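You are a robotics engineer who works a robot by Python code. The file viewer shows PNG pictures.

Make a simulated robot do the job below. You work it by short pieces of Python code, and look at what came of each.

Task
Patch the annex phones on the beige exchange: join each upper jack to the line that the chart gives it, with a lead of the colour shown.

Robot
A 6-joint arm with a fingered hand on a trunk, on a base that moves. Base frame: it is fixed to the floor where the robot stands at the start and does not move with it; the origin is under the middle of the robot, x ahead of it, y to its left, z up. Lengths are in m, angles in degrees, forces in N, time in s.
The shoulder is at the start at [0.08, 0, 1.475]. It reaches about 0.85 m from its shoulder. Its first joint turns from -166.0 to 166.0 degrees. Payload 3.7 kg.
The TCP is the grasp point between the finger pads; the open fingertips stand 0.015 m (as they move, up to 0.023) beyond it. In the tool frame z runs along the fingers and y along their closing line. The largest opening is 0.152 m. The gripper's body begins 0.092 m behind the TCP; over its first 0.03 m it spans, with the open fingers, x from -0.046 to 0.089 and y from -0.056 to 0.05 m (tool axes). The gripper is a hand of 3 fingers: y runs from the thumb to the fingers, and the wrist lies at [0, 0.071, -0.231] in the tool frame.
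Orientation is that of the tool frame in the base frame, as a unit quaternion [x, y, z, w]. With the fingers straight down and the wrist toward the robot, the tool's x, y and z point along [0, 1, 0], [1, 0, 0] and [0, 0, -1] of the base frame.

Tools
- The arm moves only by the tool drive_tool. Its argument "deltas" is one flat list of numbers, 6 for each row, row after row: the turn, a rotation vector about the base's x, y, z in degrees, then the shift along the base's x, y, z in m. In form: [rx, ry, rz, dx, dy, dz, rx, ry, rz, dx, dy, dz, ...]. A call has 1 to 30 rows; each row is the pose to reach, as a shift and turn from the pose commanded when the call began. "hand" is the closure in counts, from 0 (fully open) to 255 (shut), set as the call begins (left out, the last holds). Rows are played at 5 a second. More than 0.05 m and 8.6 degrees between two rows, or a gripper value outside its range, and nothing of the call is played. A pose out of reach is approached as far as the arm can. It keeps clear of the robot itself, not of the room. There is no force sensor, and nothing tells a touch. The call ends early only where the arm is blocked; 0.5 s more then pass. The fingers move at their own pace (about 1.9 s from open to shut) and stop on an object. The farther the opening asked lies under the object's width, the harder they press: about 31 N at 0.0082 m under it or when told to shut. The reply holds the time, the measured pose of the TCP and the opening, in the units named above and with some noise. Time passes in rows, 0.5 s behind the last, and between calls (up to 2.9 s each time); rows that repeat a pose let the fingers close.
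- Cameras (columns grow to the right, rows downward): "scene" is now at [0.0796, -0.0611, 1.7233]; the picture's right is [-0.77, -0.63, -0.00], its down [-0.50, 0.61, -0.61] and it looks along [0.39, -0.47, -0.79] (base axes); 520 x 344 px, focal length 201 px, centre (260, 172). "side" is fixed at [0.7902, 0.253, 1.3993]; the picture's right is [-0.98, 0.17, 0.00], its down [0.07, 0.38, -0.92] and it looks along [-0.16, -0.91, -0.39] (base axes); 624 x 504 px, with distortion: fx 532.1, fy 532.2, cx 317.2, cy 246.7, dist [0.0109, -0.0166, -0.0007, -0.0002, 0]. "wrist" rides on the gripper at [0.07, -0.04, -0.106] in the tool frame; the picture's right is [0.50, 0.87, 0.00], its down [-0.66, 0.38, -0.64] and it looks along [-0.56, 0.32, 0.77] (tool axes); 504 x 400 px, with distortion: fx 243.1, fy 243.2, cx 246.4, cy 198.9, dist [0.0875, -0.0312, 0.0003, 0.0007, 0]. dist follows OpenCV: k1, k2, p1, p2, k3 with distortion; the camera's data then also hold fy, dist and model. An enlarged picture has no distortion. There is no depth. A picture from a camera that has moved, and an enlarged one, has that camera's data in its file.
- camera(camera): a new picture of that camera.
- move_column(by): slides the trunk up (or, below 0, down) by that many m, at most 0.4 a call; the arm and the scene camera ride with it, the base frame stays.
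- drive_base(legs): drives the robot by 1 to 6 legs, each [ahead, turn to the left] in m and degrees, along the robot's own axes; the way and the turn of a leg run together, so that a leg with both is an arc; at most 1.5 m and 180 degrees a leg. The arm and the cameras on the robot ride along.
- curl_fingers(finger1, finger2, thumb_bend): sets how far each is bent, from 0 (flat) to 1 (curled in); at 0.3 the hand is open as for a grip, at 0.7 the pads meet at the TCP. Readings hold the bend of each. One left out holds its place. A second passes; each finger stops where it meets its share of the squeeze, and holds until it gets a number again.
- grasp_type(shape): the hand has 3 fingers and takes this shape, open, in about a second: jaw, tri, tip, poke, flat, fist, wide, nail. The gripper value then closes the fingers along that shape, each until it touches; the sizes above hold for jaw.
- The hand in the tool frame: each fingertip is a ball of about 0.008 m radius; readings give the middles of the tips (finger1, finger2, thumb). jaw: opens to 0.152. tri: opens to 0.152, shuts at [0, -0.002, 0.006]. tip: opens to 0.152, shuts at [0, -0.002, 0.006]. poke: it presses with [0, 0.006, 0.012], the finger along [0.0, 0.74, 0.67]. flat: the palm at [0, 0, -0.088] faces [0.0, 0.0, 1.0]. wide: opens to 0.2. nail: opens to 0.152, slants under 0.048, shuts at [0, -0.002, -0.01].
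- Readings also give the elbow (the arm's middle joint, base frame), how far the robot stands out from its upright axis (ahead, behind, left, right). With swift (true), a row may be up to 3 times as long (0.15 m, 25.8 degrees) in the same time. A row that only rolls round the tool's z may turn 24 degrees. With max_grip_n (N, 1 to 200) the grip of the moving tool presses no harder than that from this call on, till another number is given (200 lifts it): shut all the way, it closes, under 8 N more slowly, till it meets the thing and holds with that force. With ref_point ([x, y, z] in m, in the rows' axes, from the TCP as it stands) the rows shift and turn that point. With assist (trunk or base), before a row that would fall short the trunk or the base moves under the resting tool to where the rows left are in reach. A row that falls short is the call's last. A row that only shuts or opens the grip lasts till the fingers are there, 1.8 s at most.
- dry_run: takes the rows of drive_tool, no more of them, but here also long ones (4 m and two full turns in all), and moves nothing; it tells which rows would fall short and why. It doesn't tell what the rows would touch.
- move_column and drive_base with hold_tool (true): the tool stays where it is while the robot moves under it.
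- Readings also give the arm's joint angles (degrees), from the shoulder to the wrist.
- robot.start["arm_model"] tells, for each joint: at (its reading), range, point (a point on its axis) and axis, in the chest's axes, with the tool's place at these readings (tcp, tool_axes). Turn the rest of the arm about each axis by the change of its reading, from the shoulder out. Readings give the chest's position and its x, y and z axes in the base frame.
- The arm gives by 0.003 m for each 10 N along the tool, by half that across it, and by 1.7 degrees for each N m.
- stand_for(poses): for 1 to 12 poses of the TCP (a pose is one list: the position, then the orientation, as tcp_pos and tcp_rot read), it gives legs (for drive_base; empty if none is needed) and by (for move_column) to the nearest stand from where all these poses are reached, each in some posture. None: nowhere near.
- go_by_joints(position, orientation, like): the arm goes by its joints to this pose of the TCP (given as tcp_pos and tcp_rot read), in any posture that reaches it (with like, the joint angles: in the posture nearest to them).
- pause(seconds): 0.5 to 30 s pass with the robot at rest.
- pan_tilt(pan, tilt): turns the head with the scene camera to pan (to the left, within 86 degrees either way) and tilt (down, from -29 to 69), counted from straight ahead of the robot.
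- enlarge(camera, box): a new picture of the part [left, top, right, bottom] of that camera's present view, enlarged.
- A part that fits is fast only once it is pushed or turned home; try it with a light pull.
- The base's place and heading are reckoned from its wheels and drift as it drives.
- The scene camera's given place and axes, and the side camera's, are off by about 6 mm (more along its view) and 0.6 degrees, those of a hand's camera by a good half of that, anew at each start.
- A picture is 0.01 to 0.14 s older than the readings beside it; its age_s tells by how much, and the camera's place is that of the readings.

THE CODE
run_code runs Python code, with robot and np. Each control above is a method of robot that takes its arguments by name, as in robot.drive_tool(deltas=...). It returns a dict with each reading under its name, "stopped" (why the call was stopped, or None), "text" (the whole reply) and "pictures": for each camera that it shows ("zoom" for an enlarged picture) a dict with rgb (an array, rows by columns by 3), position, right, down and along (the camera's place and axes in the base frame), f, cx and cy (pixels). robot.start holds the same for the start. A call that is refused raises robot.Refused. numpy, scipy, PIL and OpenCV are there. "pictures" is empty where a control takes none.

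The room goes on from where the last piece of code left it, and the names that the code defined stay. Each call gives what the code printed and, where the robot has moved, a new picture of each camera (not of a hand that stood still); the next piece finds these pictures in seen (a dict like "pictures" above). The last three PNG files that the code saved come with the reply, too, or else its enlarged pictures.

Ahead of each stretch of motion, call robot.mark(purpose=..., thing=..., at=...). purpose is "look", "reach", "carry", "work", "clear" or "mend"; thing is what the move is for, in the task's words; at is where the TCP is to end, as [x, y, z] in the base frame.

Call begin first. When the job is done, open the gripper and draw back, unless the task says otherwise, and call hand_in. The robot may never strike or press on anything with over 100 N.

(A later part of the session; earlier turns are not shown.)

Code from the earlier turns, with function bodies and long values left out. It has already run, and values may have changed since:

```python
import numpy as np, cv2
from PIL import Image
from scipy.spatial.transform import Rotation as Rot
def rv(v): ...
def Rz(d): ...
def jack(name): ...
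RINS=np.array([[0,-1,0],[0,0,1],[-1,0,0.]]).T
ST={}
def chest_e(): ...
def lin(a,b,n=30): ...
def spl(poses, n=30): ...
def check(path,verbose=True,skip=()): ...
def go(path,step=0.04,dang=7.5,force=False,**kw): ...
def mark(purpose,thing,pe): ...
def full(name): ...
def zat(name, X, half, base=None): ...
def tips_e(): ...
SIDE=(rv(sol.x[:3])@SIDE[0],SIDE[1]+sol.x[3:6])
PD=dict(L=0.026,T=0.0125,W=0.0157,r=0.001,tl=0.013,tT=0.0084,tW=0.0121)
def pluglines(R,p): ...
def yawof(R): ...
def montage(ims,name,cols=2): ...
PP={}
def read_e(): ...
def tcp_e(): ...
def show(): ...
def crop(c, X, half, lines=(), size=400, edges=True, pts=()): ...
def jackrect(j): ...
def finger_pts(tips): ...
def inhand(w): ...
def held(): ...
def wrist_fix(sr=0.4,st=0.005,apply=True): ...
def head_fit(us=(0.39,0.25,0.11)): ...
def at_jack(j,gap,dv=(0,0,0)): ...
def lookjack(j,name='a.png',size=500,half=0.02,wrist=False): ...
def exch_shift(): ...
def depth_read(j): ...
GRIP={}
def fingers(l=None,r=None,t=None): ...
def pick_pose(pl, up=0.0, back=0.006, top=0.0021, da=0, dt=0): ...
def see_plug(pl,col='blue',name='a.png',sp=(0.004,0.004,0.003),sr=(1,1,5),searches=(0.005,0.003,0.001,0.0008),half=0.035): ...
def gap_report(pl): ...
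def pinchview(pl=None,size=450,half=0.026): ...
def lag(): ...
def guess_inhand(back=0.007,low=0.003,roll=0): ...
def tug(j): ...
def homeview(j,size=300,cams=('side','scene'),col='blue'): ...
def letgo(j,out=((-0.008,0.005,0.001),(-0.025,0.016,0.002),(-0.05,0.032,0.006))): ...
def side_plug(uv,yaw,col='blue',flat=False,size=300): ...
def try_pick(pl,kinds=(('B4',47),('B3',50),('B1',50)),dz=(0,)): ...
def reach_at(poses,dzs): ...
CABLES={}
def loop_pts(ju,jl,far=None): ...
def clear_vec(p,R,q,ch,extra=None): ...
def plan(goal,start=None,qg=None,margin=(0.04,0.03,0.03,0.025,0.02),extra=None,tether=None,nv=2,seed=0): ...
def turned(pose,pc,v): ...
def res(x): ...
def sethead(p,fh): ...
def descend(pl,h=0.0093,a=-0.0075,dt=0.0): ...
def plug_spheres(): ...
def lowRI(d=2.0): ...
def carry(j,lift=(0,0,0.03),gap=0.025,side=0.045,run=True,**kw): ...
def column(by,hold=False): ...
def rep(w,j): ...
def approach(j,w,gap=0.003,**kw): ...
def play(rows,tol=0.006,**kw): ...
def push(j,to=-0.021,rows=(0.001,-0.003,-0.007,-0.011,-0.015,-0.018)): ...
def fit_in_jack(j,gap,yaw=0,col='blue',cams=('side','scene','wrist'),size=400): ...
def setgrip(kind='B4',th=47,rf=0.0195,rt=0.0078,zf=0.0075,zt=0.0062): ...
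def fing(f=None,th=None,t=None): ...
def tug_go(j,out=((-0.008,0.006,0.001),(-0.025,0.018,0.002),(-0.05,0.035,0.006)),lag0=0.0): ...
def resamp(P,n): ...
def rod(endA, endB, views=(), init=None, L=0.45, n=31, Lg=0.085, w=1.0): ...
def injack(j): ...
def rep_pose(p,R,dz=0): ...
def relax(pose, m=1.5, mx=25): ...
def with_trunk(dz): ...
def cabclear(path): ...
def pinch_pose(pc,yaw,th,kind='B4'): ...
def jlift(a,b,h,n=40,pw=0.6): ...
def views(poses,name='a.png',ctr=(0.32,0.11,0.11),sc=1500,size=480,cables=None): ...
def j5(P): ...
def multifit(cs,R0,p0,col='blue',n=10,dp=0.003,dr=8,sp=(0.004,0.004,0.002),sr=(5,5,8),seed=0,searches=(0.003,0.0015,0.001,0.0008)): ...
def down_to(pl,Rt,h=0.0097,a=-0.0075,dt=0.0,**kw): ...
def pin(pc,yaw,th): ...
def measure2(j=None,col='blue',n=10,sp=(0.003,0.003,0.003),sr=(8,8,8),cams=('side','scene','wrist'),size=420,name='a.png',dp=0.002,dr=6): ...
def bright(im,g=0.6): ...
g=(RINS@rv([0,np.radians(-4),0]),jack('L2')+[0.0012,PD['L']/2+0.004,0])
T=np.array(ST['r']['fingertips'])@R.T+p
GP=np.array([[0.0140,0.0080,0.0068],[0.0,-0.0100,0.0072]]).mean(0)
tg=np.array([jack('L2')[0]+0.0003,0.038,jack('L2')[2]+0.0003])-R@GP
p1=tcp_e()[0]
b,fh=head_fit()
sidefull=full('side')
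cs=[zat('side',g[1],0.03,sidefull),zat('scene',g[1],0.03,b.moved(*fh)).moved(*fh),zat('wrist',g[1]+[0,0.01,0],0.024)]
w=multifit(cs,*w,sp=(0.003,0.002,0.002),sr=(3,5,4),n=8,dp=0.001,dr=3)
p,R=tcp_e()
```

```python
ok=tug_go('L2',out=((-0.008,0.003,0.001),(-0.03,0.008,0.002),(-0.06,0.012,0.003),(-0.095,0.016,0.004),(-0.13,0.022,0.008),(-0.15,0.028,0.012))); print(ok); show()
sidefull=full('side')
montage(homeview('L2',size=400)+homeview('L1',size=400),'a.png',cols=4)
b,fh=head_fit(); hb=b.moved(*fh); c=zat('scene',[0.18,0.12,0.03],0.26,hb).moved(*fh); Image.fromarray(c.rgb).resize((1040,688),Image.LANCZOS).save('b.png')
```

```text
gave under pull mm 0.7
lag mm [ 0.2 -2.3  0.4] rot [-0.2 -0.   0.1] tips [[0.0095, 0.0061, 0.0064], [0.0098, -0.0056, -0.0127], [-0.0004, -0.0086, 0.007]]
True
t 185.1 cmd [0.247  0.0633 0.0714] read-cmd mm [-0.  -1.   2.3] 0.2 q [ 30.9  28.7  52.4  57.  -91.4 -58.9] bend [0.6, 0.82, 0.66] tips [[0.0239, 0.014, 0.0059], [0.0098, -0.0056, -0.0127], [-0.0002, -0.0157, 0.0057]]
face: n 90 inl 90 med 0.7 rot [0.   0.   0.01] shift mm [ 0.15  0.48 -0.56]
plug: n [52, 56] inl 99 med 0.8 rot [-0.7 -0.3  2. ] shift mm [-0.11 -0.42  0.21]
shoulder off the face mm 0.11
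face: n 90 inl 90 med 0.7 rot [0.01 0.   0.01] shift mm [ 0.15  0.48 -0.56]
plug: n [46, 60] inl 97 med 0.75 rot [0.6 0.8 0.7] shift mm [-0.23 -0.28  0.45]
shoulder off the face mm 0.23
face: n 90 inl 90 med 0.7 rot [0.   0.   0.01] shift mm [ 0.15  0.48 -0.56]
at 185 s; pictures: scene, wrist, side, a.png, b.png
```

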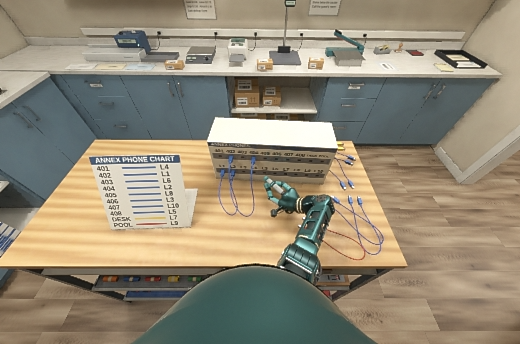

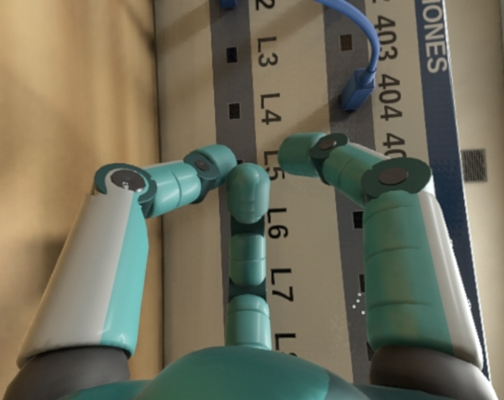

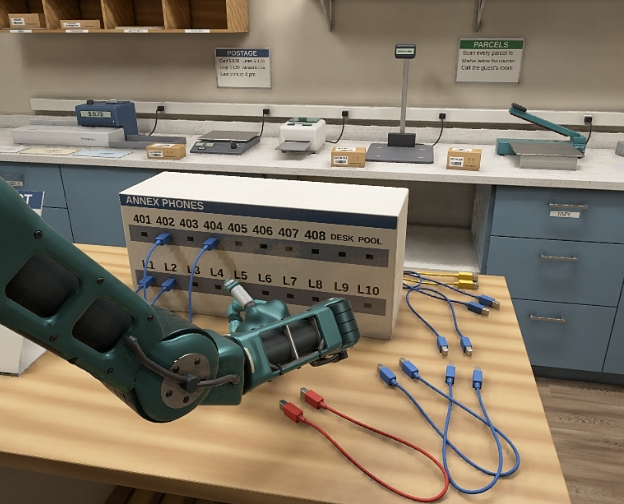

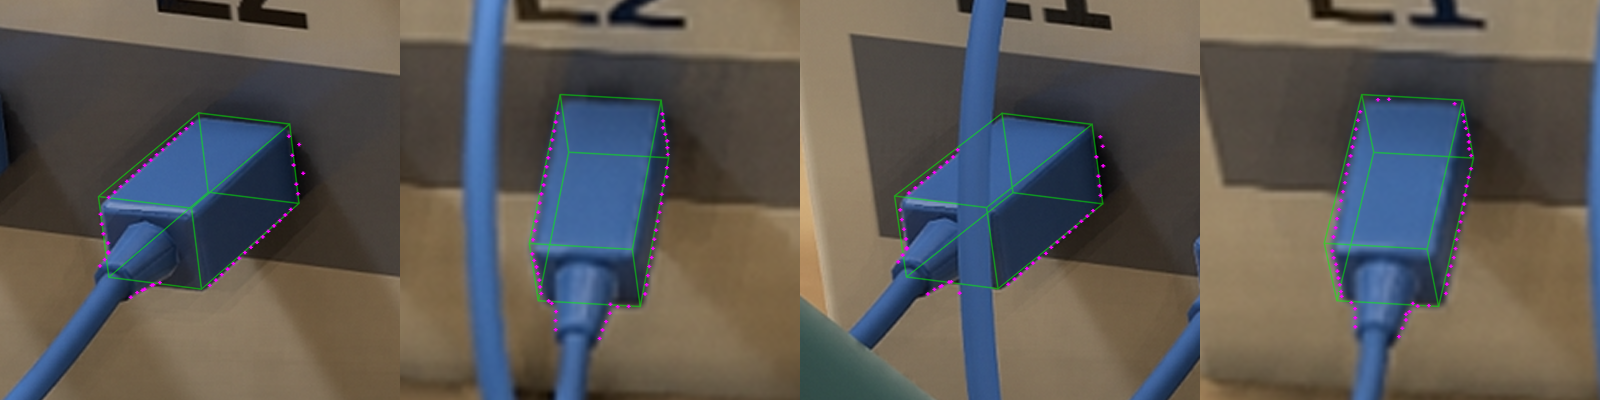

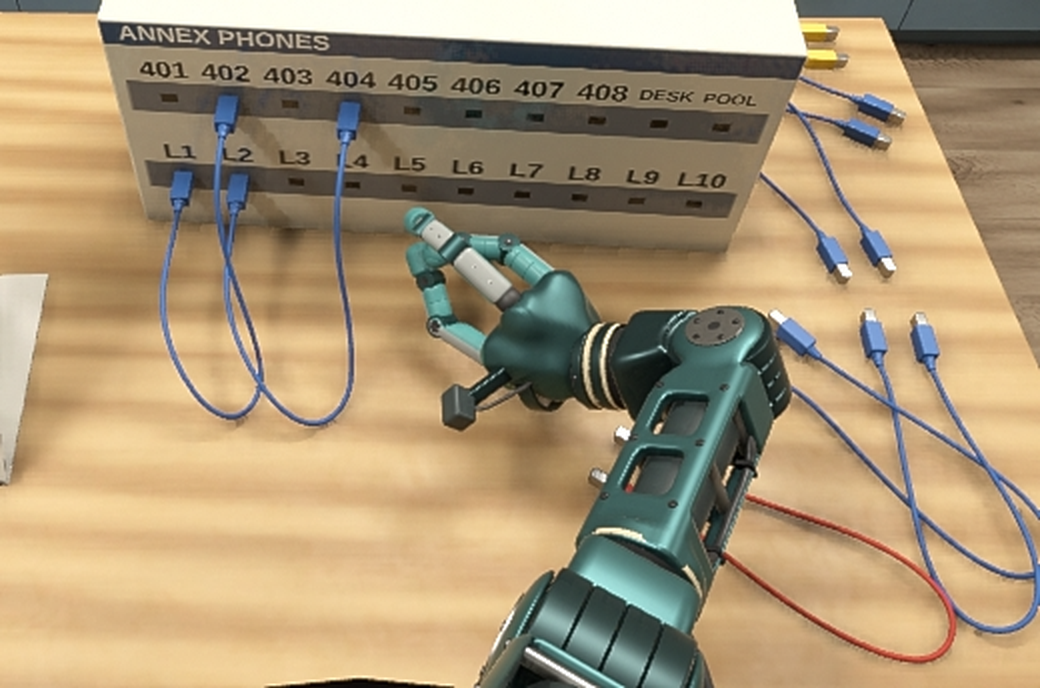

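```python
sethead(b.p,fh); print('side cam at',SIDE[1],'chest',chest_e()[1])
print({k:(np.round(v[1],4).tolist(),round(yawof(v[0]),1)) for k,v in PP.items()})
c2=zat('side',[-0.05,0.2,0.0],0.15,sidefull); Image.fromarray(c2.rgb).resize((1092,882),Image.LANCZOS).save('a.png')
def nominal(kind,th=48,back=0.008,low=0.002):
    setgrip(kind,th); G=GRIP['G']; ST['G']=(G[0],G[1]+G[0]@[back,0,-low])
ST['RI']=RINS
for kind in ('B4','B3'):
    nominal(kind)
    for j in ('L3','L4','L5','L6','401','403','405','406','408'):
        print(kind,j,[rep_pose(*at_jack(j,-0.005),dz)[:2] for dz in (0,0.06)])
setgrip('B4',47)
```

```text
side cam at [-0.0813  0.7886  0.4991] chest [0.2559 0.676  0.4911]
{'A1': ([0.321, 0.0781, 0.0073], np.float64(-78.6)), 'A2': ([0.2822, 0.0704, 0.0073], np.float64(-78.6)), 'B1': ([0.1146, 0.0579, 0.0073], np.float64(-138.9)), 'B2': ([0.0887, 0.0877, 0.0073], np.float64(-139.0)), 'R1': ([0.1043, 0.2271, 0.0074], np.float64(-30.8)), 'C1': ([-0.0104, 0.1119, 0.0073], np.float64(-48.9)), 'D2': ([-0.1417, 0.0852, 0.0073], np.float64(-91.6)), 'R2': ([0.0838, 0.1932, 0.0074], np.float64(-30.8)), 'C2': ([-0.0413, 0.086, 0.0073], np.float64(-49.9)), 'D1': ([-0.1019, 0.0843, 0.0074], np.float64(-91.2))}
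B4 L3 [('OK', [17, 30, 41, 68, -78, -56]), ('no', None)]
B4 L4 [('OK', [23, 35, 31, 67, -81, -62]), ('no', None)]
B4 L5 [('no', None), ('no', None)]
B4 L6 [('no', None), ('no', None)]
B4 401 [('OK', [5, 22, 74, 63, -77, -27]), ('OK', [5, 24, 58, 66, -71, -40])]
B4 403 [('OK', [17, 25, 71, 65, -88, -33]), ('OK', [17, 27, 54, 66, -81, -47])]
B4 405 [('OK', [28, 31, 60, 65, -96, -42]), ('OK', [28, 36, 37, 65, -88, -58])]
B4 406 [('OK', [33, 36, 50, 64, -98, -48]), ('no', None)]
B4 408 [('no', None), ('no', None)]
B3 L3 [('no', None), ('no', None)]
B3 L4 [('no', None), ('no', None)]
B3 L5 [('no', None), ('no', None)]
B3 L6 [('no', None), ('no', None)]
B3 401 [('OK', [5, 24, 57, 118, -78, 25]), ('OK', [5, 35, 22, 120, -90, 4])]
B3 403 [('OK', [17, 27, 52, 115, -90, 28]), ('no', None)]
B3 405 [('OK', [28, 36, 35, 112, -103, 26]), ('no', None)]
B3 406 [('no', None), ('no', None)]
B3 408 [('no', None), ('no', None)]
at 185 s; pictures: a.png
```

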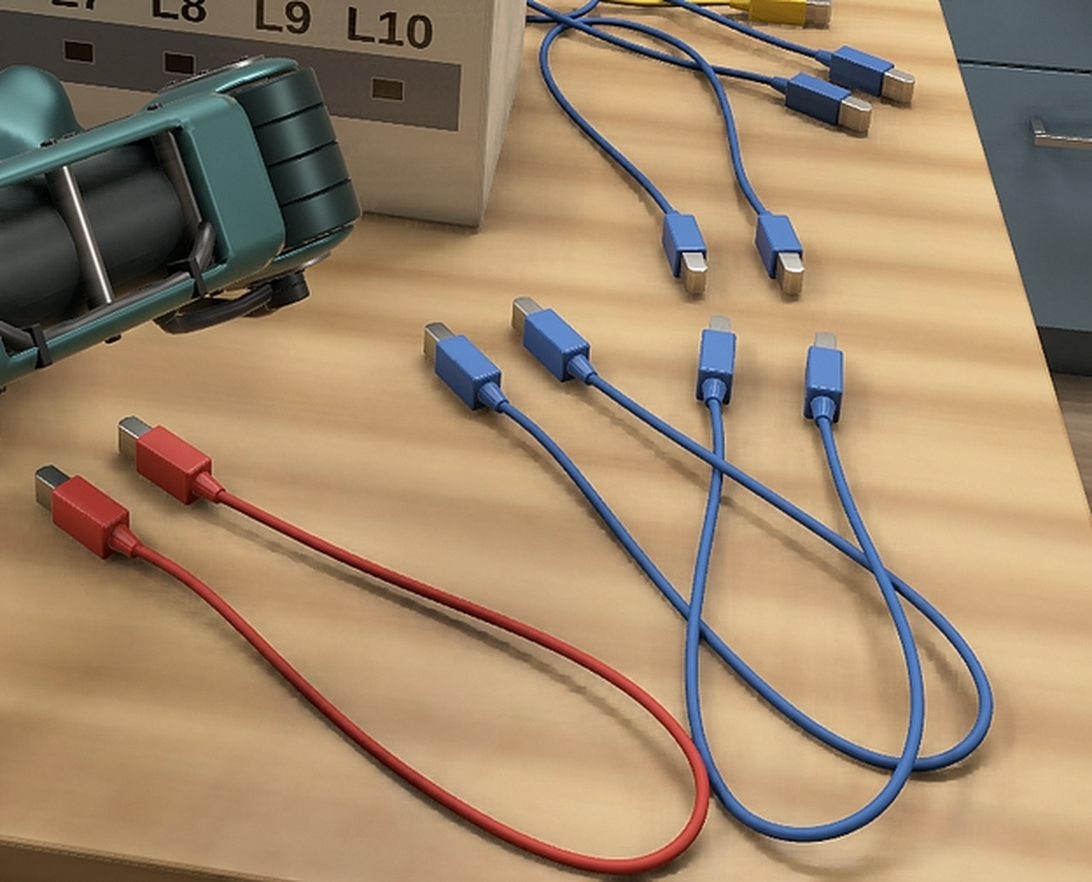

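```python
code=r'''
def hover_pose(pl,th=48,up=0.022,yaw=None,a=-0.0085):
    y=yawof(pl[0]) if yaw is None else yaw
    return pinch_pose(pl[1]+Rz(yawof(pl[0]))@[a-0.004,-0.002*(1 if GRIP['kind']=='B4' else -1),0]+[0,0,up],y,th,GRIP['kind'])
def look_plug(pl,col='blue',side=True,n=6,sr=(2,2,5),sp=(0.003,0.003,0.0012),dp=0.0015,dr=4,name='a.png'):
    global sidefull
    cs=[zat('wrist',pl[1],0.035)]
    if side: sidefull=full('side'); cs.append(zat('side',pl[1],0.03,sidefull))
    w=multifit(cs,*pl,col=col,sp=sp,sr=sr,n=n,dp=dp,dr=dr); print('plug',w[1],'yaw',round(yawof(w[0]),1),'tilt',Rot.from_matrix(Rz(yawof(w[0])).T@w[0]).as_rotvec(degrees=True).round(1))
    if name: montage([crop(c,w[1],0.03,pluglines(*w),size=400) for c in cs],name,cols=3)
    return w
def take(pl,th=48,a=-0.0085,h=0.009,yaw=None,clear=0.003,f=0.74,run=True,**kw):
    # thumb comes down beside the plug, is brought up to it, and the finger shuts
    R,p=pl; Rp=Rz(yawof(R)); edge=abs(R[2,2])>0.7; hh=(PD['W'] if edge else PD['T'])/2; ht=(PD['T'] if edge else PD['W'])/2
    sg=-1 if GRIP['kind']=='B4' else 1
    Rt=pinch_pose([0,0,0],yawof(R) if yaw is None else yaw,th,GRIP['kind'])[1]; m=np.array([0,-0.0082,0.006])
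    tg=lambda c:p+Rp@[a,sg*(ht+0.0073+c),h-hh]-Rt@m
    q,R0=tcp_e(); d=tg(clear)-q; v=Rot.from_matrix(Rt@R0.T).as_rotvec(); rows=[]
    for k,s in ((0.7,0.12),(1,0.45),(1,0.8),(1,0.97)): rows.append((q+d*[k,k,s],rv(v*k)@R0))
    rows.append((tg(0.0006),Rt)); ok,_=check(rows)
    if not ok: raise RuntimeError('not ok')
    if not run: return rows
    play(rows,**kw); lag(); gap_report(pl); fing(f=f,th=0.70); print('bend',ST['r']['bend'],ST['r']['fingertips'])
    T=np.array(ST['r']['fingertips']); print('tips apart',round(1e3*np.linalg.norm(T[GRIP['l']]-T[GRIP['r']]),1))
    mid=tips_e()[[GRIP['l'],GRIP['r']]].mean(0); inhand((R,p+Rp[:,1]*((mid-p)@Rp[:,1])))
'''
open('lib15.py','w').write(code); exec(code)
CABLES.clear(); CABLES['A']=loop_pts('402','L1',(0.40,0.17,0.005)); CABLES['B']=loop_pts('404','L2',(0.34,0.19,0.005))
setgrip('B4',48); D2=PP['D2']; ST['what']='blue lead for 406 and L3'
hov=hover_pose(D2); print(rep_pose(*hov),rep_pose(*hover_pose(D2,up=0.002)))
p,R=tcp_e(); up=(p+[-0.02,0.012,0.03],R)
path=lin((p,R),up,6)+plan(hov,start=up,margin=(0.05,0.03,0.03,0.025,0.02)); ok,_=check(path)
print(np.array([p for p,R in path])[::8].round(3))
```

```text
('OK', [50, 41, 50, -7, -62, -79], [17, 149, 485, 385, 348]) ('OK', [50, 42, 44, -7, -56, -78], [-3, 149, 487, 385, 347])
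plan len 0.40 clear(table,exch,chart,plugs,cables) [ 18.  57. 317.  75.  70.] mid [ 51.  57. 380. 134. 136.] tcp lo [-0.15  0.06  0.04] hi [0.23 0.1  0.1 ]
ok qmin [ 32.  27.  50.  -7. -98. -79.] qmax [ 50.  41.  66.  57. -62. -54.] end [ 50.  41.  50.  -7. -62. -79.] jump 2.0 {'table': 17, 'exch': 56, 'chart': 304, 'plugs': 68}
[[ 0.244  0.065  0.076]
 [ 0.209  0.073  0.102]
 [ 0.162  0.071  0.102]
 [ 0.116  0.069  0.103]
 [ 0.07   0.067  0.103]
 [ 0.024  0.065  0.103]
 [-0.022  0.065  0.099]
 [-0.067  0.068  0.09 ]
 [-0.108  0.078  0.071]
 [-0.142  0.094  0.045]]
at 185 s; pictures: none, as the robot has not moved
```

```python
mark('reach','blue lead for 406 and L3',hover_pose(D2,up=0.002)[0])
go(path); fing(f=0.59,th=0.70); show()
w=look_plug(D2); gap_report(w)
```

```text
ok qmin [ 32.  27.  50.  -7. -98. -79.] qmax [ 50.  41.  66.  57. -62. -54.] end [ 50.  41.  50.  -7. -62. -79.] jump 2.0 {'table': 17, 'exch': 56, 'chart': 304, 'plugs': 68}
t 189.4 cmd [-0.1502  0.0991  0.0377] read-cmd mm [-2.4  0.5 -0.7] 0.4 q [ 49.8  41.3  50.4  -6.7 -61.8 -78.9] bend [0.59, 0.82, 0.7] tips [[0.0244, 0.0141, 0.0058], [0.0098, -0.0056, -0.0127], [-0.0004, -0.009, 0.006]]
score 59.5 plug: n [65] inl 64 med 0.17 rot [-0.4  0.   0.3] shift mm [ 1.86 -1.16 -0.32]
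plug [-0.1429  0.0833  0.007 ] yaw -91.3 tilt [-0.4  0.   0. ]
balls (a,t,height) mm  left [-17.4  19.7  29.1] right [-14.9 -14.1  29.2] tucked [-32.5  -5.5  38.3]
at 189 s; pictures: scene, wrist, side, a.png
```

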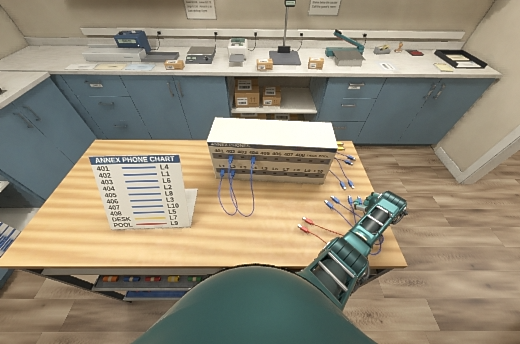

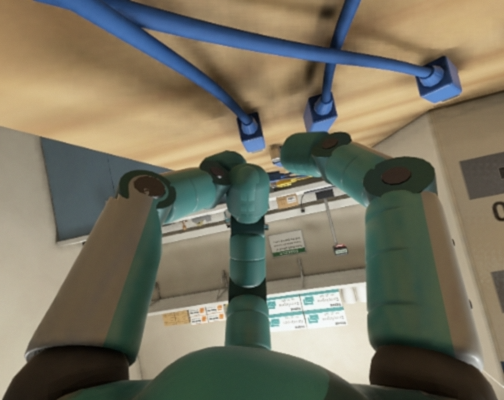

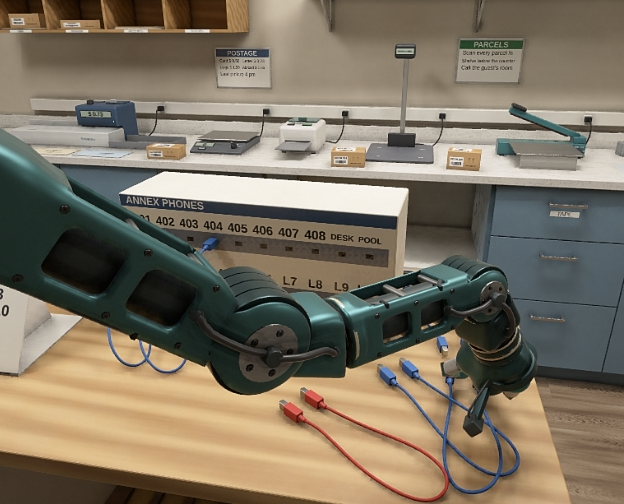

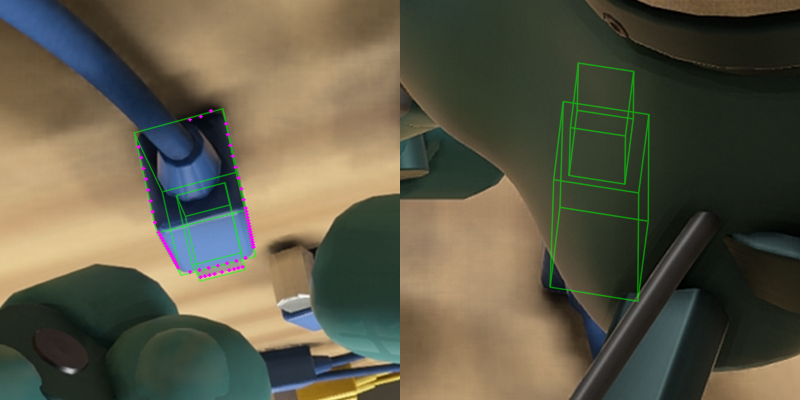

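```python
D2=(Rz(yawof(w[0])),w[1]); take(D2,h=0.009,a=-0.008)
g=held(); c=zat('wrist',g[1],0.022); w=multifit([c],*g,sp=(0.001,0.002,0.002),sr=(10,3,3),n=8,dp=0.001,dr=6); print(Rot.from_matrix(D2[0].T@w[0]).as_rotvec(degrees=True).round(1),((w[1]-D2[1])@D2[0]*1e3).round(1))
montage([bright(crop(c,g[1],0.018,pluglines(*w),size=450),0.7)],'a.png'); gap_report(w)
```

```text
ok qmin [ 49.  43.  39.  -7. -60. -79.] qmax [ 50.  45.  47.  -7. -54. -78.] end [ 49.  44.  40.  -7. -54. -78.] jump 3.6 {'table': 0, 'exch': 145, 'chart': 488, 'plugs': 383}
lag mm [ 1.2 -0.5 -0.1] rot [ 0.3 -0.1  0.2] tips [[0.0244, 0.0141, 0.0058], [0.0098, -0.0056, -0.0127], [-0.0004, -0.009, 0.006]]
balls (a,t,height) mm  left [-10.9  18.8   8.7] right [ -8.1 -15.    8.8] tucked [-25.7  -6.5  17.9]
bend [0.64, 0.82, 0.7] [[0.0163, 0.009, 0.0082], [0.0098, -0.0056, -0.0127], [-0.0004, -0.009, 0.006]]
tips apart 24.7
score 13.8 plug: n [17] inl 15 med 0.25 rot [-0.9  0.7 -2.8] shift mm [-0.39  0.22 -2.51]
[ 1.5  3.9 -3.2] [ 0.8 -3.  -2.1]
balls (a,t,height) mm  left [-8.7 12.2 10.6] right [ -8.3 -12.5  10.9] tucked [-26.4  -4.9  20. ]
at 192 s; pictures: scene, wrist, side, a.png
```

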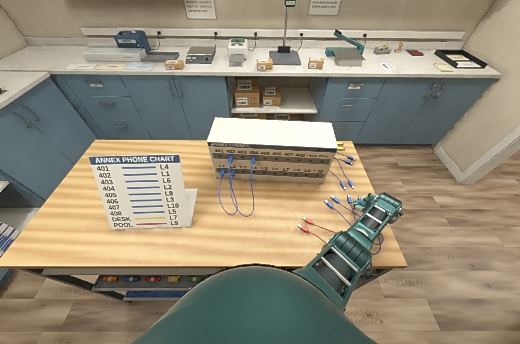

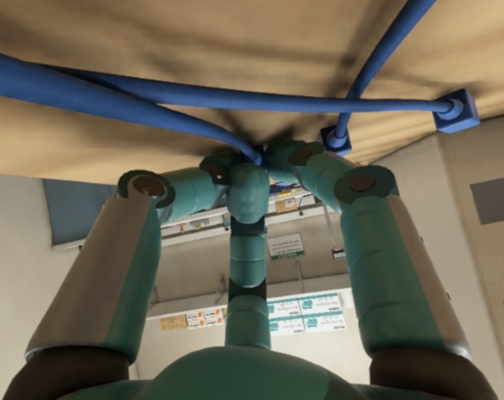

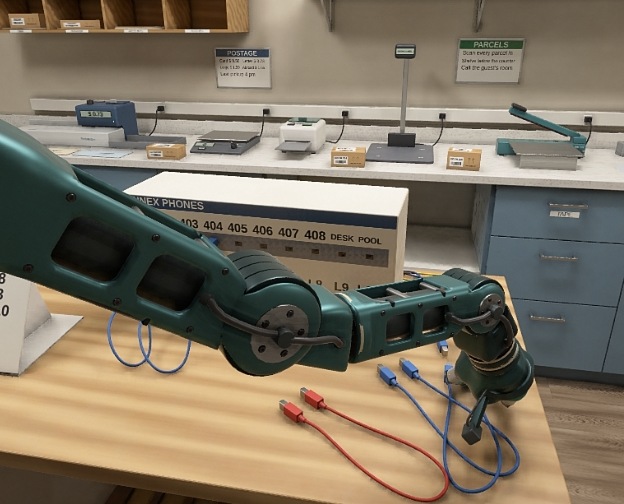

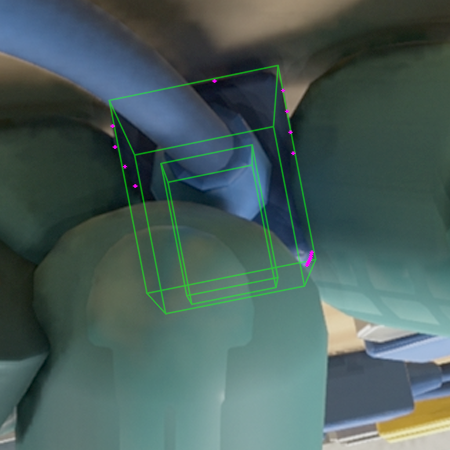

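```python
inhand(w)
way=[pinch_pose([-0.143,0.10,0.05],268,50),pinch_pose([-0.13,0.19,0.20],258,68),pinch_pose([-0.10,0.22,0.33],248,85),pinch_pose([-0.05,0.19,0.44],248,98)]
path=spl(way); ok,_=check(path); print([j5(P).round().tolist() for P in way])
```

```text
ok qmin [  49.   20.   42.   -7. -100.  -80.] qmax [ 60.  43. 142.   5. -56. -49.] end [  49.   28.  142.   -4. -100.  -49.] jump 2.0 {'table': 4, 'exch': 150, 'chart': 451, 'plugs': 384}
[[50.0, 39.0, 58.0, -5.0, -66.0, -79.0], [60.0, 23.0, 109.0, 5.0, -87.0, -73.0], [59.0, 21.0, 134.0, 3.0, -95.0, -58.0], [49.0, 28.0, 142.0, -4.0, -100.0, -49.0]]
at 192 s; pictures: none, as the robot has not moved
```

```python
way=[pinch_pose([-0.143,0.10,0.05],268,50),pinch_pose([-0.135,0.185,0.20],258,68),pinch_pose([-0.115,0.20,0.33],248,85),pinch_pose([-0.07,0.15,0.44],246,98)]
mark('carry','blue lead for 406 and L3 to jack L3',at_jack('L3',-0.0127)[0])
go(spl(way),step=0.035); show()
def overview(name='b.png',ctr=(0.1,0.14,0.05),half=0.26,sctr=None,shalf=0.25):
    global hb,sidefull,cH,cS
    b,fh=head_fit(); hb=b.moved(*fh) if fh is not None else b; sidefull=full('side')
    cH=zat('scene',ctr,half,hb); cH=cH.moved(*fh) if fh is not None else cH
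    cS=zat('side',sctr if sctr is not None else ctr,shalf,sidefull)
    montage([cv2.resize(cH.rgb,None,fx=1.75,fy=1.75,interpolation=cv2.INTER_CUBIC),cv2.resize(cS.rgb,None,fx=1.2,fy=1.2,interpolation=cv2.INTER_CUBIC)],name)
overview(ctr=(0.0,0.14,0.1),half=0.3,shalf=0.3)
```

```text
ok qmin [ 45.  23.  42.  -9. -94. -80.] qmax [ 60.  43. 134.   5. -56. -47.] end [ 45.  31. 133.  -9. -94. -47.] jump 2.0 {'table': 4, 'exch': 150, 'chart': 443, 'plugs': 384}
t 195.4 cmd [-0.0734  0.1594  0.4445] read-cmd mm [ 0.5 -0.9  0.6] 0.2 q [ 44.3  31.6 133.2  -9.7 -94.4 -47.2] bend [0.64, 0.82, 0.7] tips [[0.0163, 0.009, 0.0082], [0.0098, -0.0056, -0.0127], [-0.0004, -0.009, 0.006]]
face: n 92 inl 92 med 0.72 rot [ 0.  0. -0.] shift mm [ 0.05 -0.04  0.05]
at 196 s; pictures: scene, wrist, side, b.png
```

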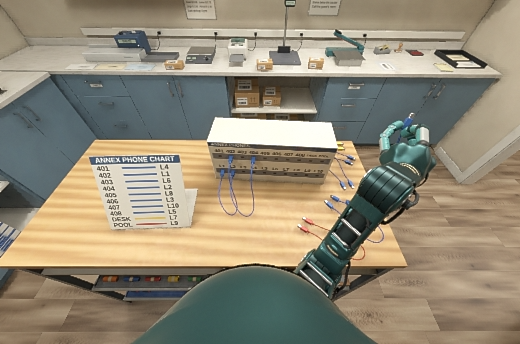

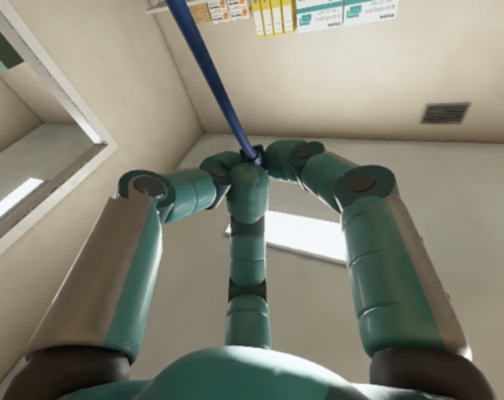

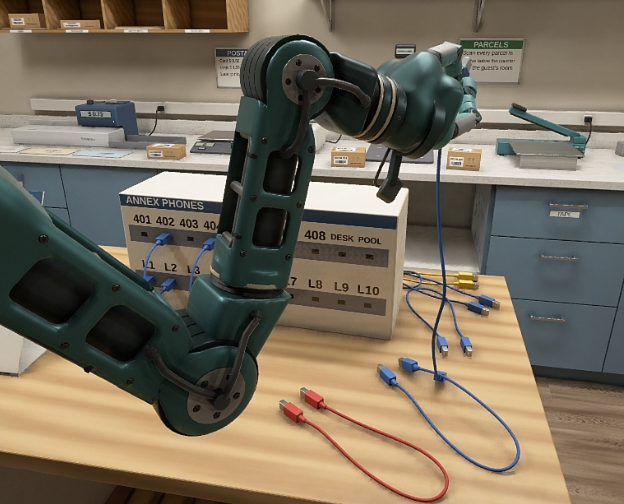

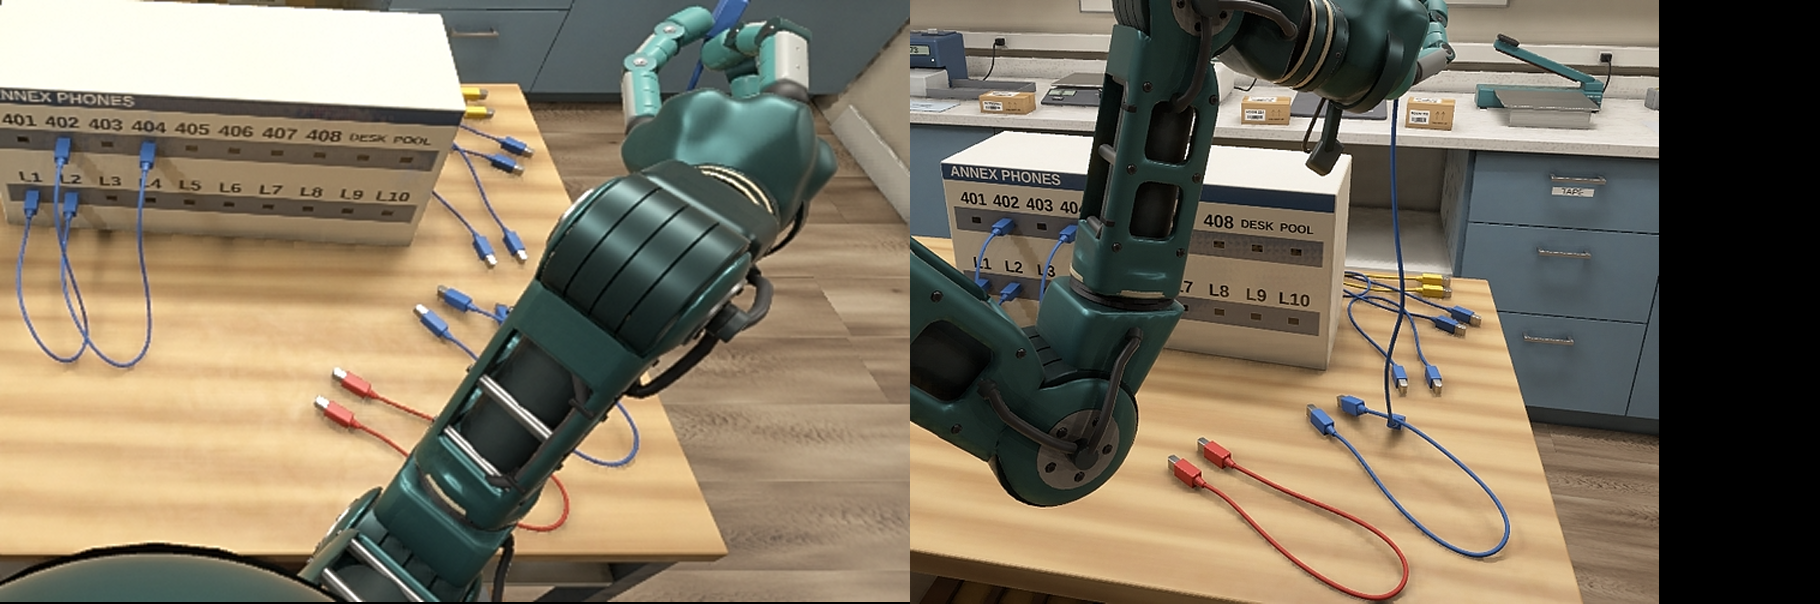

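```python
c=zat('side',[-0.07,0.115,0.02],0.06,sidefull); Image.fromarray(c.rgb).resize((936,756),Image.LANCZOS).save('a.png')
print(c.on(312,252,0.015))
```

```text
[-0.0697  0.1081  0.015 ]
at 196 s; pictures: a.png
```

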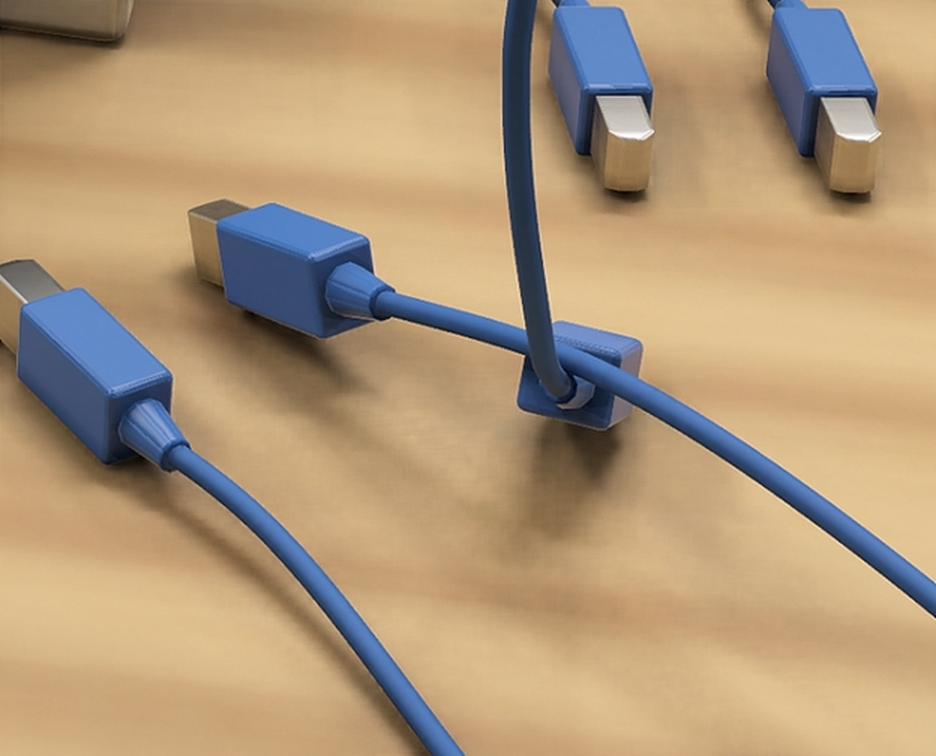

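```python
way=[pinch_pose([-0.075,0.195,0.475],250,100),pinch_pose([-0.07,0.215,0.525],252,104)]
go(spl(way),step=0.02); show()
sidefull=full('side'); c=zat('side',[-0.06,0.16,0.04],0.11,sidefull); Image.fromarray(c.rgb).resize((780,630),Image.LANCZOS).save('a.png')
```

```text
ok qmin [  45.   31.  134.   -9. -106.  -49.] qmax [ 59.  41. 141.  11. -94. -46.] end [  59.   41.  141.   11. -106.  -46.] jump 1.0 {'table': 169, 'exch': 255, 'chart': 445, 'plugs': 386}
t 197.4 cmd [-0.0742  0.2244  0.5287] read-cmd mm [1.7 1.  0.2] 0.2 q [  58.6   41.2  141.8   11.  -107.1  -46.4] bend [0.64, 0.82, 0.7] tips [[0.0163, 0.009, 0.0082], [0.0098, -0.0056, -0.0127], [-0.0004, -0.009, 0.006]]
at 199 s; pictures: scene, wrist, side, a.png
```

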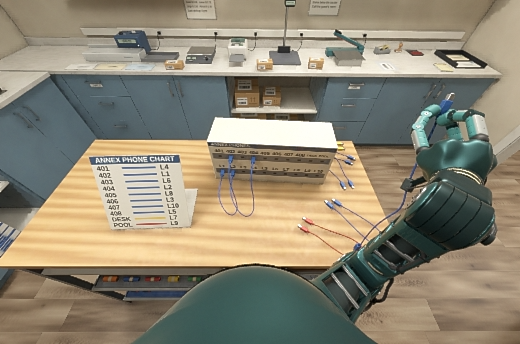

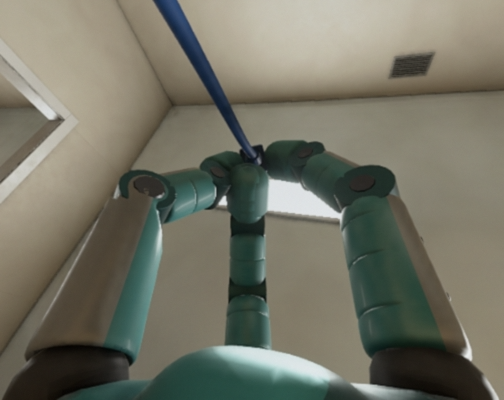

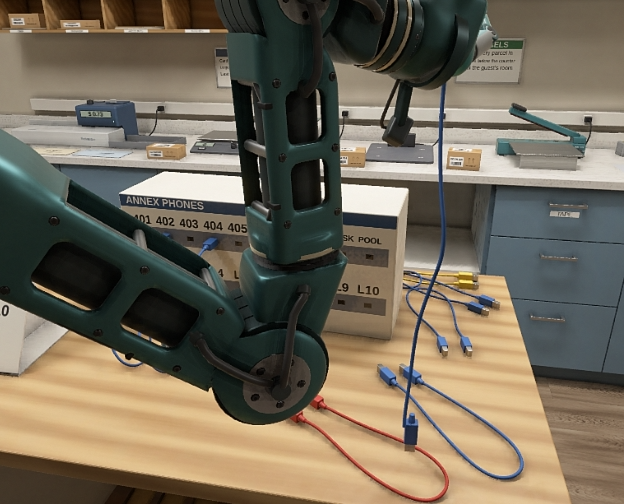

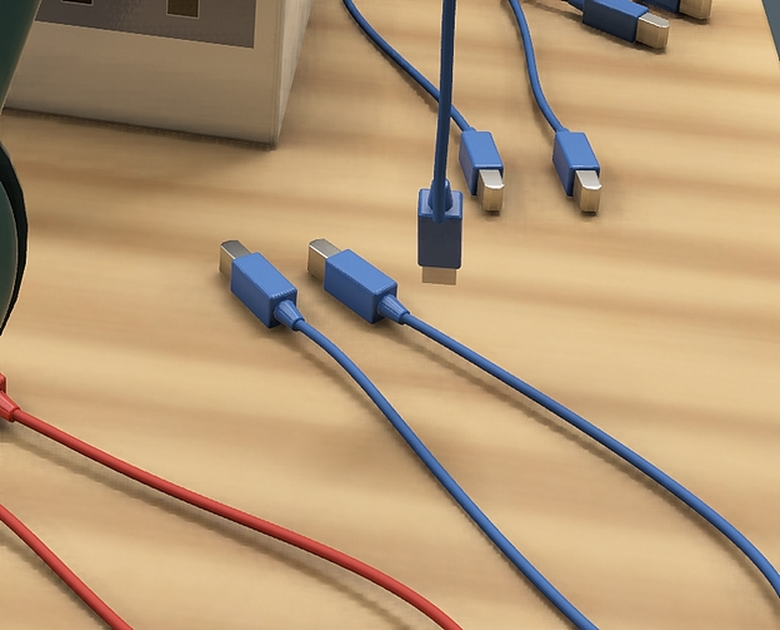

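```python
ST['RI']=RINS
via=at_jack('L3',0.022,(-0.095,0,0.03))
way=[pinch_pose([0.0,0.13,0.53],258,102),pinch_pose([0.085,0.055,0.515],264,98),pinch_pose([0.115,0.065,0.45],266,92),pinch_pose([0.16,0.12,0.33],268,78),pinch_pose([0.21,0.14,0.21],270,62)]
way[-1]=turned(way[-1],np.array([0.21,0.14,0.21]),[0,-25,0])
path=spl(way+[via]); ok,best=check(path); cabclear(path[100:]); print([j5(P).round().tolist() for P in way+[via]])
```

```text
LIMIT qmin [  17.    9.   58.  -18. -120.  -55.] qmax [ 58.  46. 143.  65. -88. -35.] end [ 30.  24.  58.  65. -88. -52.] jump 3.0 {'table': 37, 'exch': 49, 'chart': 285, 'plugs': 56}
clear(table,exch,chart,plugs,cables) [ 37.  49. 285.  56.  51.]
[[41.0, 44.0, 137.0, -0.0, -107.0, -48.0], [25.0, 46.0, 130.0, -11.0, -105.0, -49.0], [22.0, 38.0, 134.0, -13.0, -107.0, -51.0], [17.0, 22.0, 143.0, -17.0, -113.0, -55.0], [22.0, 14.0, 134.0, 6.0, -118.0, -40.0], [30.0, 24.0, 58.0, 65.0, -88.0, -52.0]]
at 199 s; pictures: none, as the robot has not moved
```

```python
way=[pinch_pose([0.0,0.13,0.53],258,102),pinch_pose([0.085,0.055,0.515],264,100),pinch_pose([0.115,0.065,0.45],266,95),pinch_pose([0.16,0.115,0.33],270,84),pinch_pose([0.21,0.125,0.21],276,72)]
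way[-1]=turned(way[-1],np.array([0.21,0.125,0.21]),[0,-30,0])
path=spl(way+[via]); ok,best=check(path)
if ok:
    go(path,step=0.035); show(); wrist_fix(); overview(ctr=(0.18,0.14,0.03),half=0.24,shalf=0.22)
    w=measure2('L3')
```

```text
ok qmin [  19.    6.   58.  -12. -107.  -52.] qmax [ 58.  45. 143.  65. -88. -38.] end [ 30.  24.  58.  65. -88. -52.] jump 2.6 {'table': 37, 'exch': 49, 'chart': 285, 'plugs': 56}
ok qmin [  19.    6.   58.  -12. -107.  -52.] qmax [ 58.  45. 143.  65. -88. -38.] end [ 30.  24.  58.  65. -88. -52.] jump 2.6 {'table': 37, 'exch': 49, 'chart': 285, 'plugs': 56}
t 208.0 cmd [0.2555 0.0586 0.0867] read-cmd mm [1.2 0.7 1.8] 0.4 q [ 29.8  24.2  57.7  64.8 -88.4 -52.5] bend [0.64, 0.82, 0.7] tips [[0.0163, 0.009, 0.0082], [0.0098, -0.0056, -0.0127], [-0.0002, -0.0081, 0.0059]]
face: n 13 inl 13 med 0.45 rot [-0.18  0.06  0.22] shift mm [1.25 0.56 0.6 ]
face: n 89 inl 89 med 0.68 rot [ 0.02  0.   -0.  ] shift mm [-0.28 -0.31  0.47]
face: n 89 inl 89 med 0.7 rot [ 0.02  0.   -0.  ] shift mm [-0.28 -0.31  0.47]
score 57.4 plug: n [21, 38, 18] inl 70 med 0.64 rot [12.7 -4.8  7.4] shift mm [2.3  0.88 1.41]
   tip-jack [-96.46  21.83  31.25] angles [-1.7 -5.7  0.8]
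at 208 s; pictures: scene, wrist, side, b.png, a.png
```

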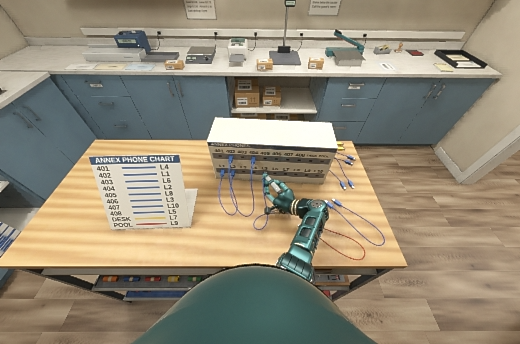

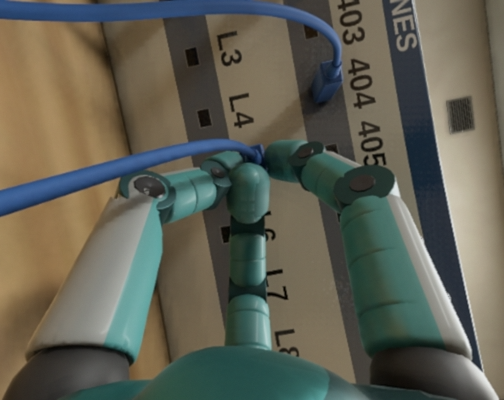

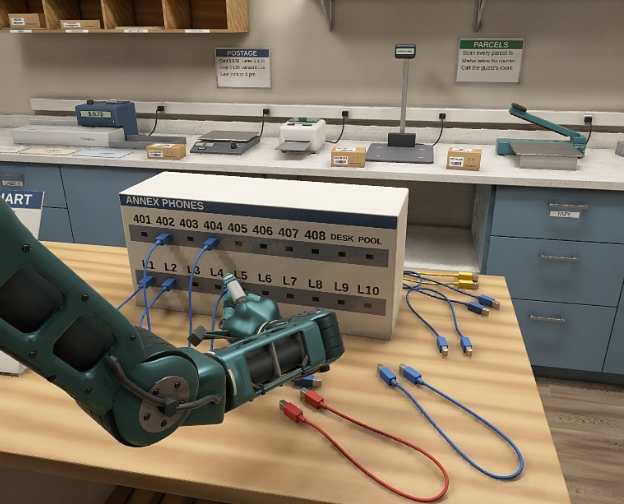

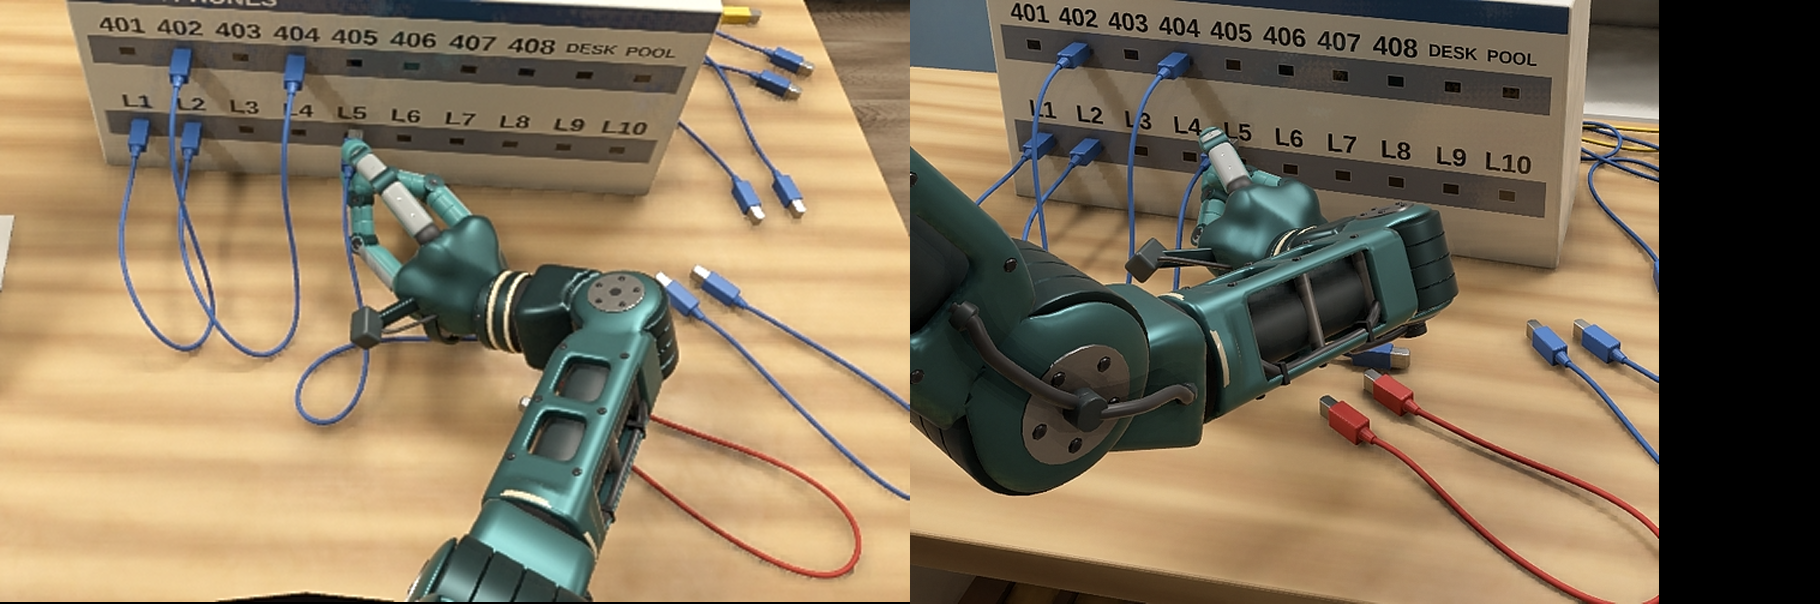

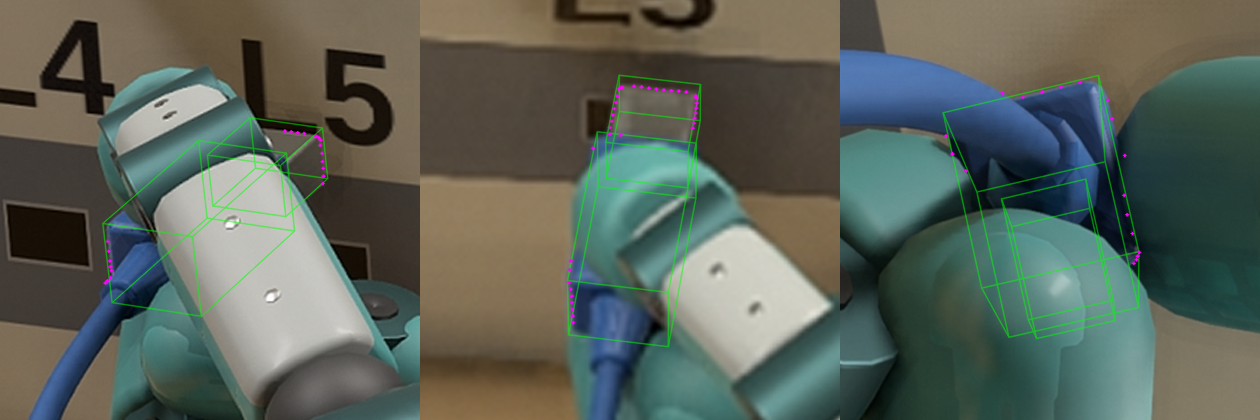

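```python
inhand(w); ST['RI']=lowRI(1)
print(ST['G'][0].T@(np.array(ST['r']['fingertips'])-ST['G'][1]).T*1e3)
print(rep_pose(*at_jack('L3',-0.0127)),rep_pose(*at_jack('L3',-0.021)))
path=spl([at_jack('L3',0.016,(-0.06,0,0.006)),at_jack('L3',0.012,(-0.015,0,0.001)),at_jack('L3',0.006)])
ok,best=check(path)
if ok and best['table']>0.002:
    go(path,step=0.025,dang=5); show()
    wrist_fix(); sidefull=full('side')
    w=measure2('L3',sp=(0.002,0.002,0.002),sr=(3,3,3),dp=0.0007,dr=2)
```

```text
[[ -9.4365 -26.9104  -9.0908]
 [ 12.4798  -4.4907 -11.3836]
 [  3.3195  13.2637   3.9276]]
('OK', [18, 37, 27, 69, -77, -65], [9, 15, 199, 33, -9]) ('no', None, [9, 6, 201, 33, -13])
ok qmin [ 18.  24.  39.  65. -89. -62.] qmax [ 30.  31.  58.  68. -80. -53.] end [ 18.  29.  42.  68. -80. -58.] jump 0.7 {'table': 9, 'exch': 33, 'chart': 198, 'plugs': 34}
ok qmin [ 18.  24.  39.  65. -89. -62.] qmax [ 30.  31.  58.  68. -80. -53.] end [ 18.  29.  42.  68. -80. -58.] jump 0.7 {'table': 9, 'exch': 33, 'chart': 198, 'plugs': 34}
t 209.7 cmd [0.3502 0.0424 0.0573] read-cmd mm [-0.8  0.2 -1.8] 0.4 q [ 18.4  29.7  40.4  67.9 -79.6 -58.8] bend [0.64, 0.82, 0.7] tips [[0.0163, 0.009, 0.0082], [0.0098, -0.0056, -0.0127], [-0.0002, -0.0081, 0.0059]]
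face: n 12 inl 9 med 0.82 rot [ 0.2  -0.08 -0.28] shift mm [-0.35 -0.57 -0.78]
face: n 91 inl 91 med 0.69 rot [-0.  0. -0.] shift mm [-0.23  0.42  0.1 ]
score 51.0 plug: n [15, 34, 20] inl 65 med 0.86 rot [ 4.2 -0.4 -0.8] shift mm [-0.22  0.99  0.34]
   tip-jack [-0.82  5.03 -1.13] angles [ 1.7  0.1 -0.1]
at 210 s; pictures: scene, wrist, side, a.png
```

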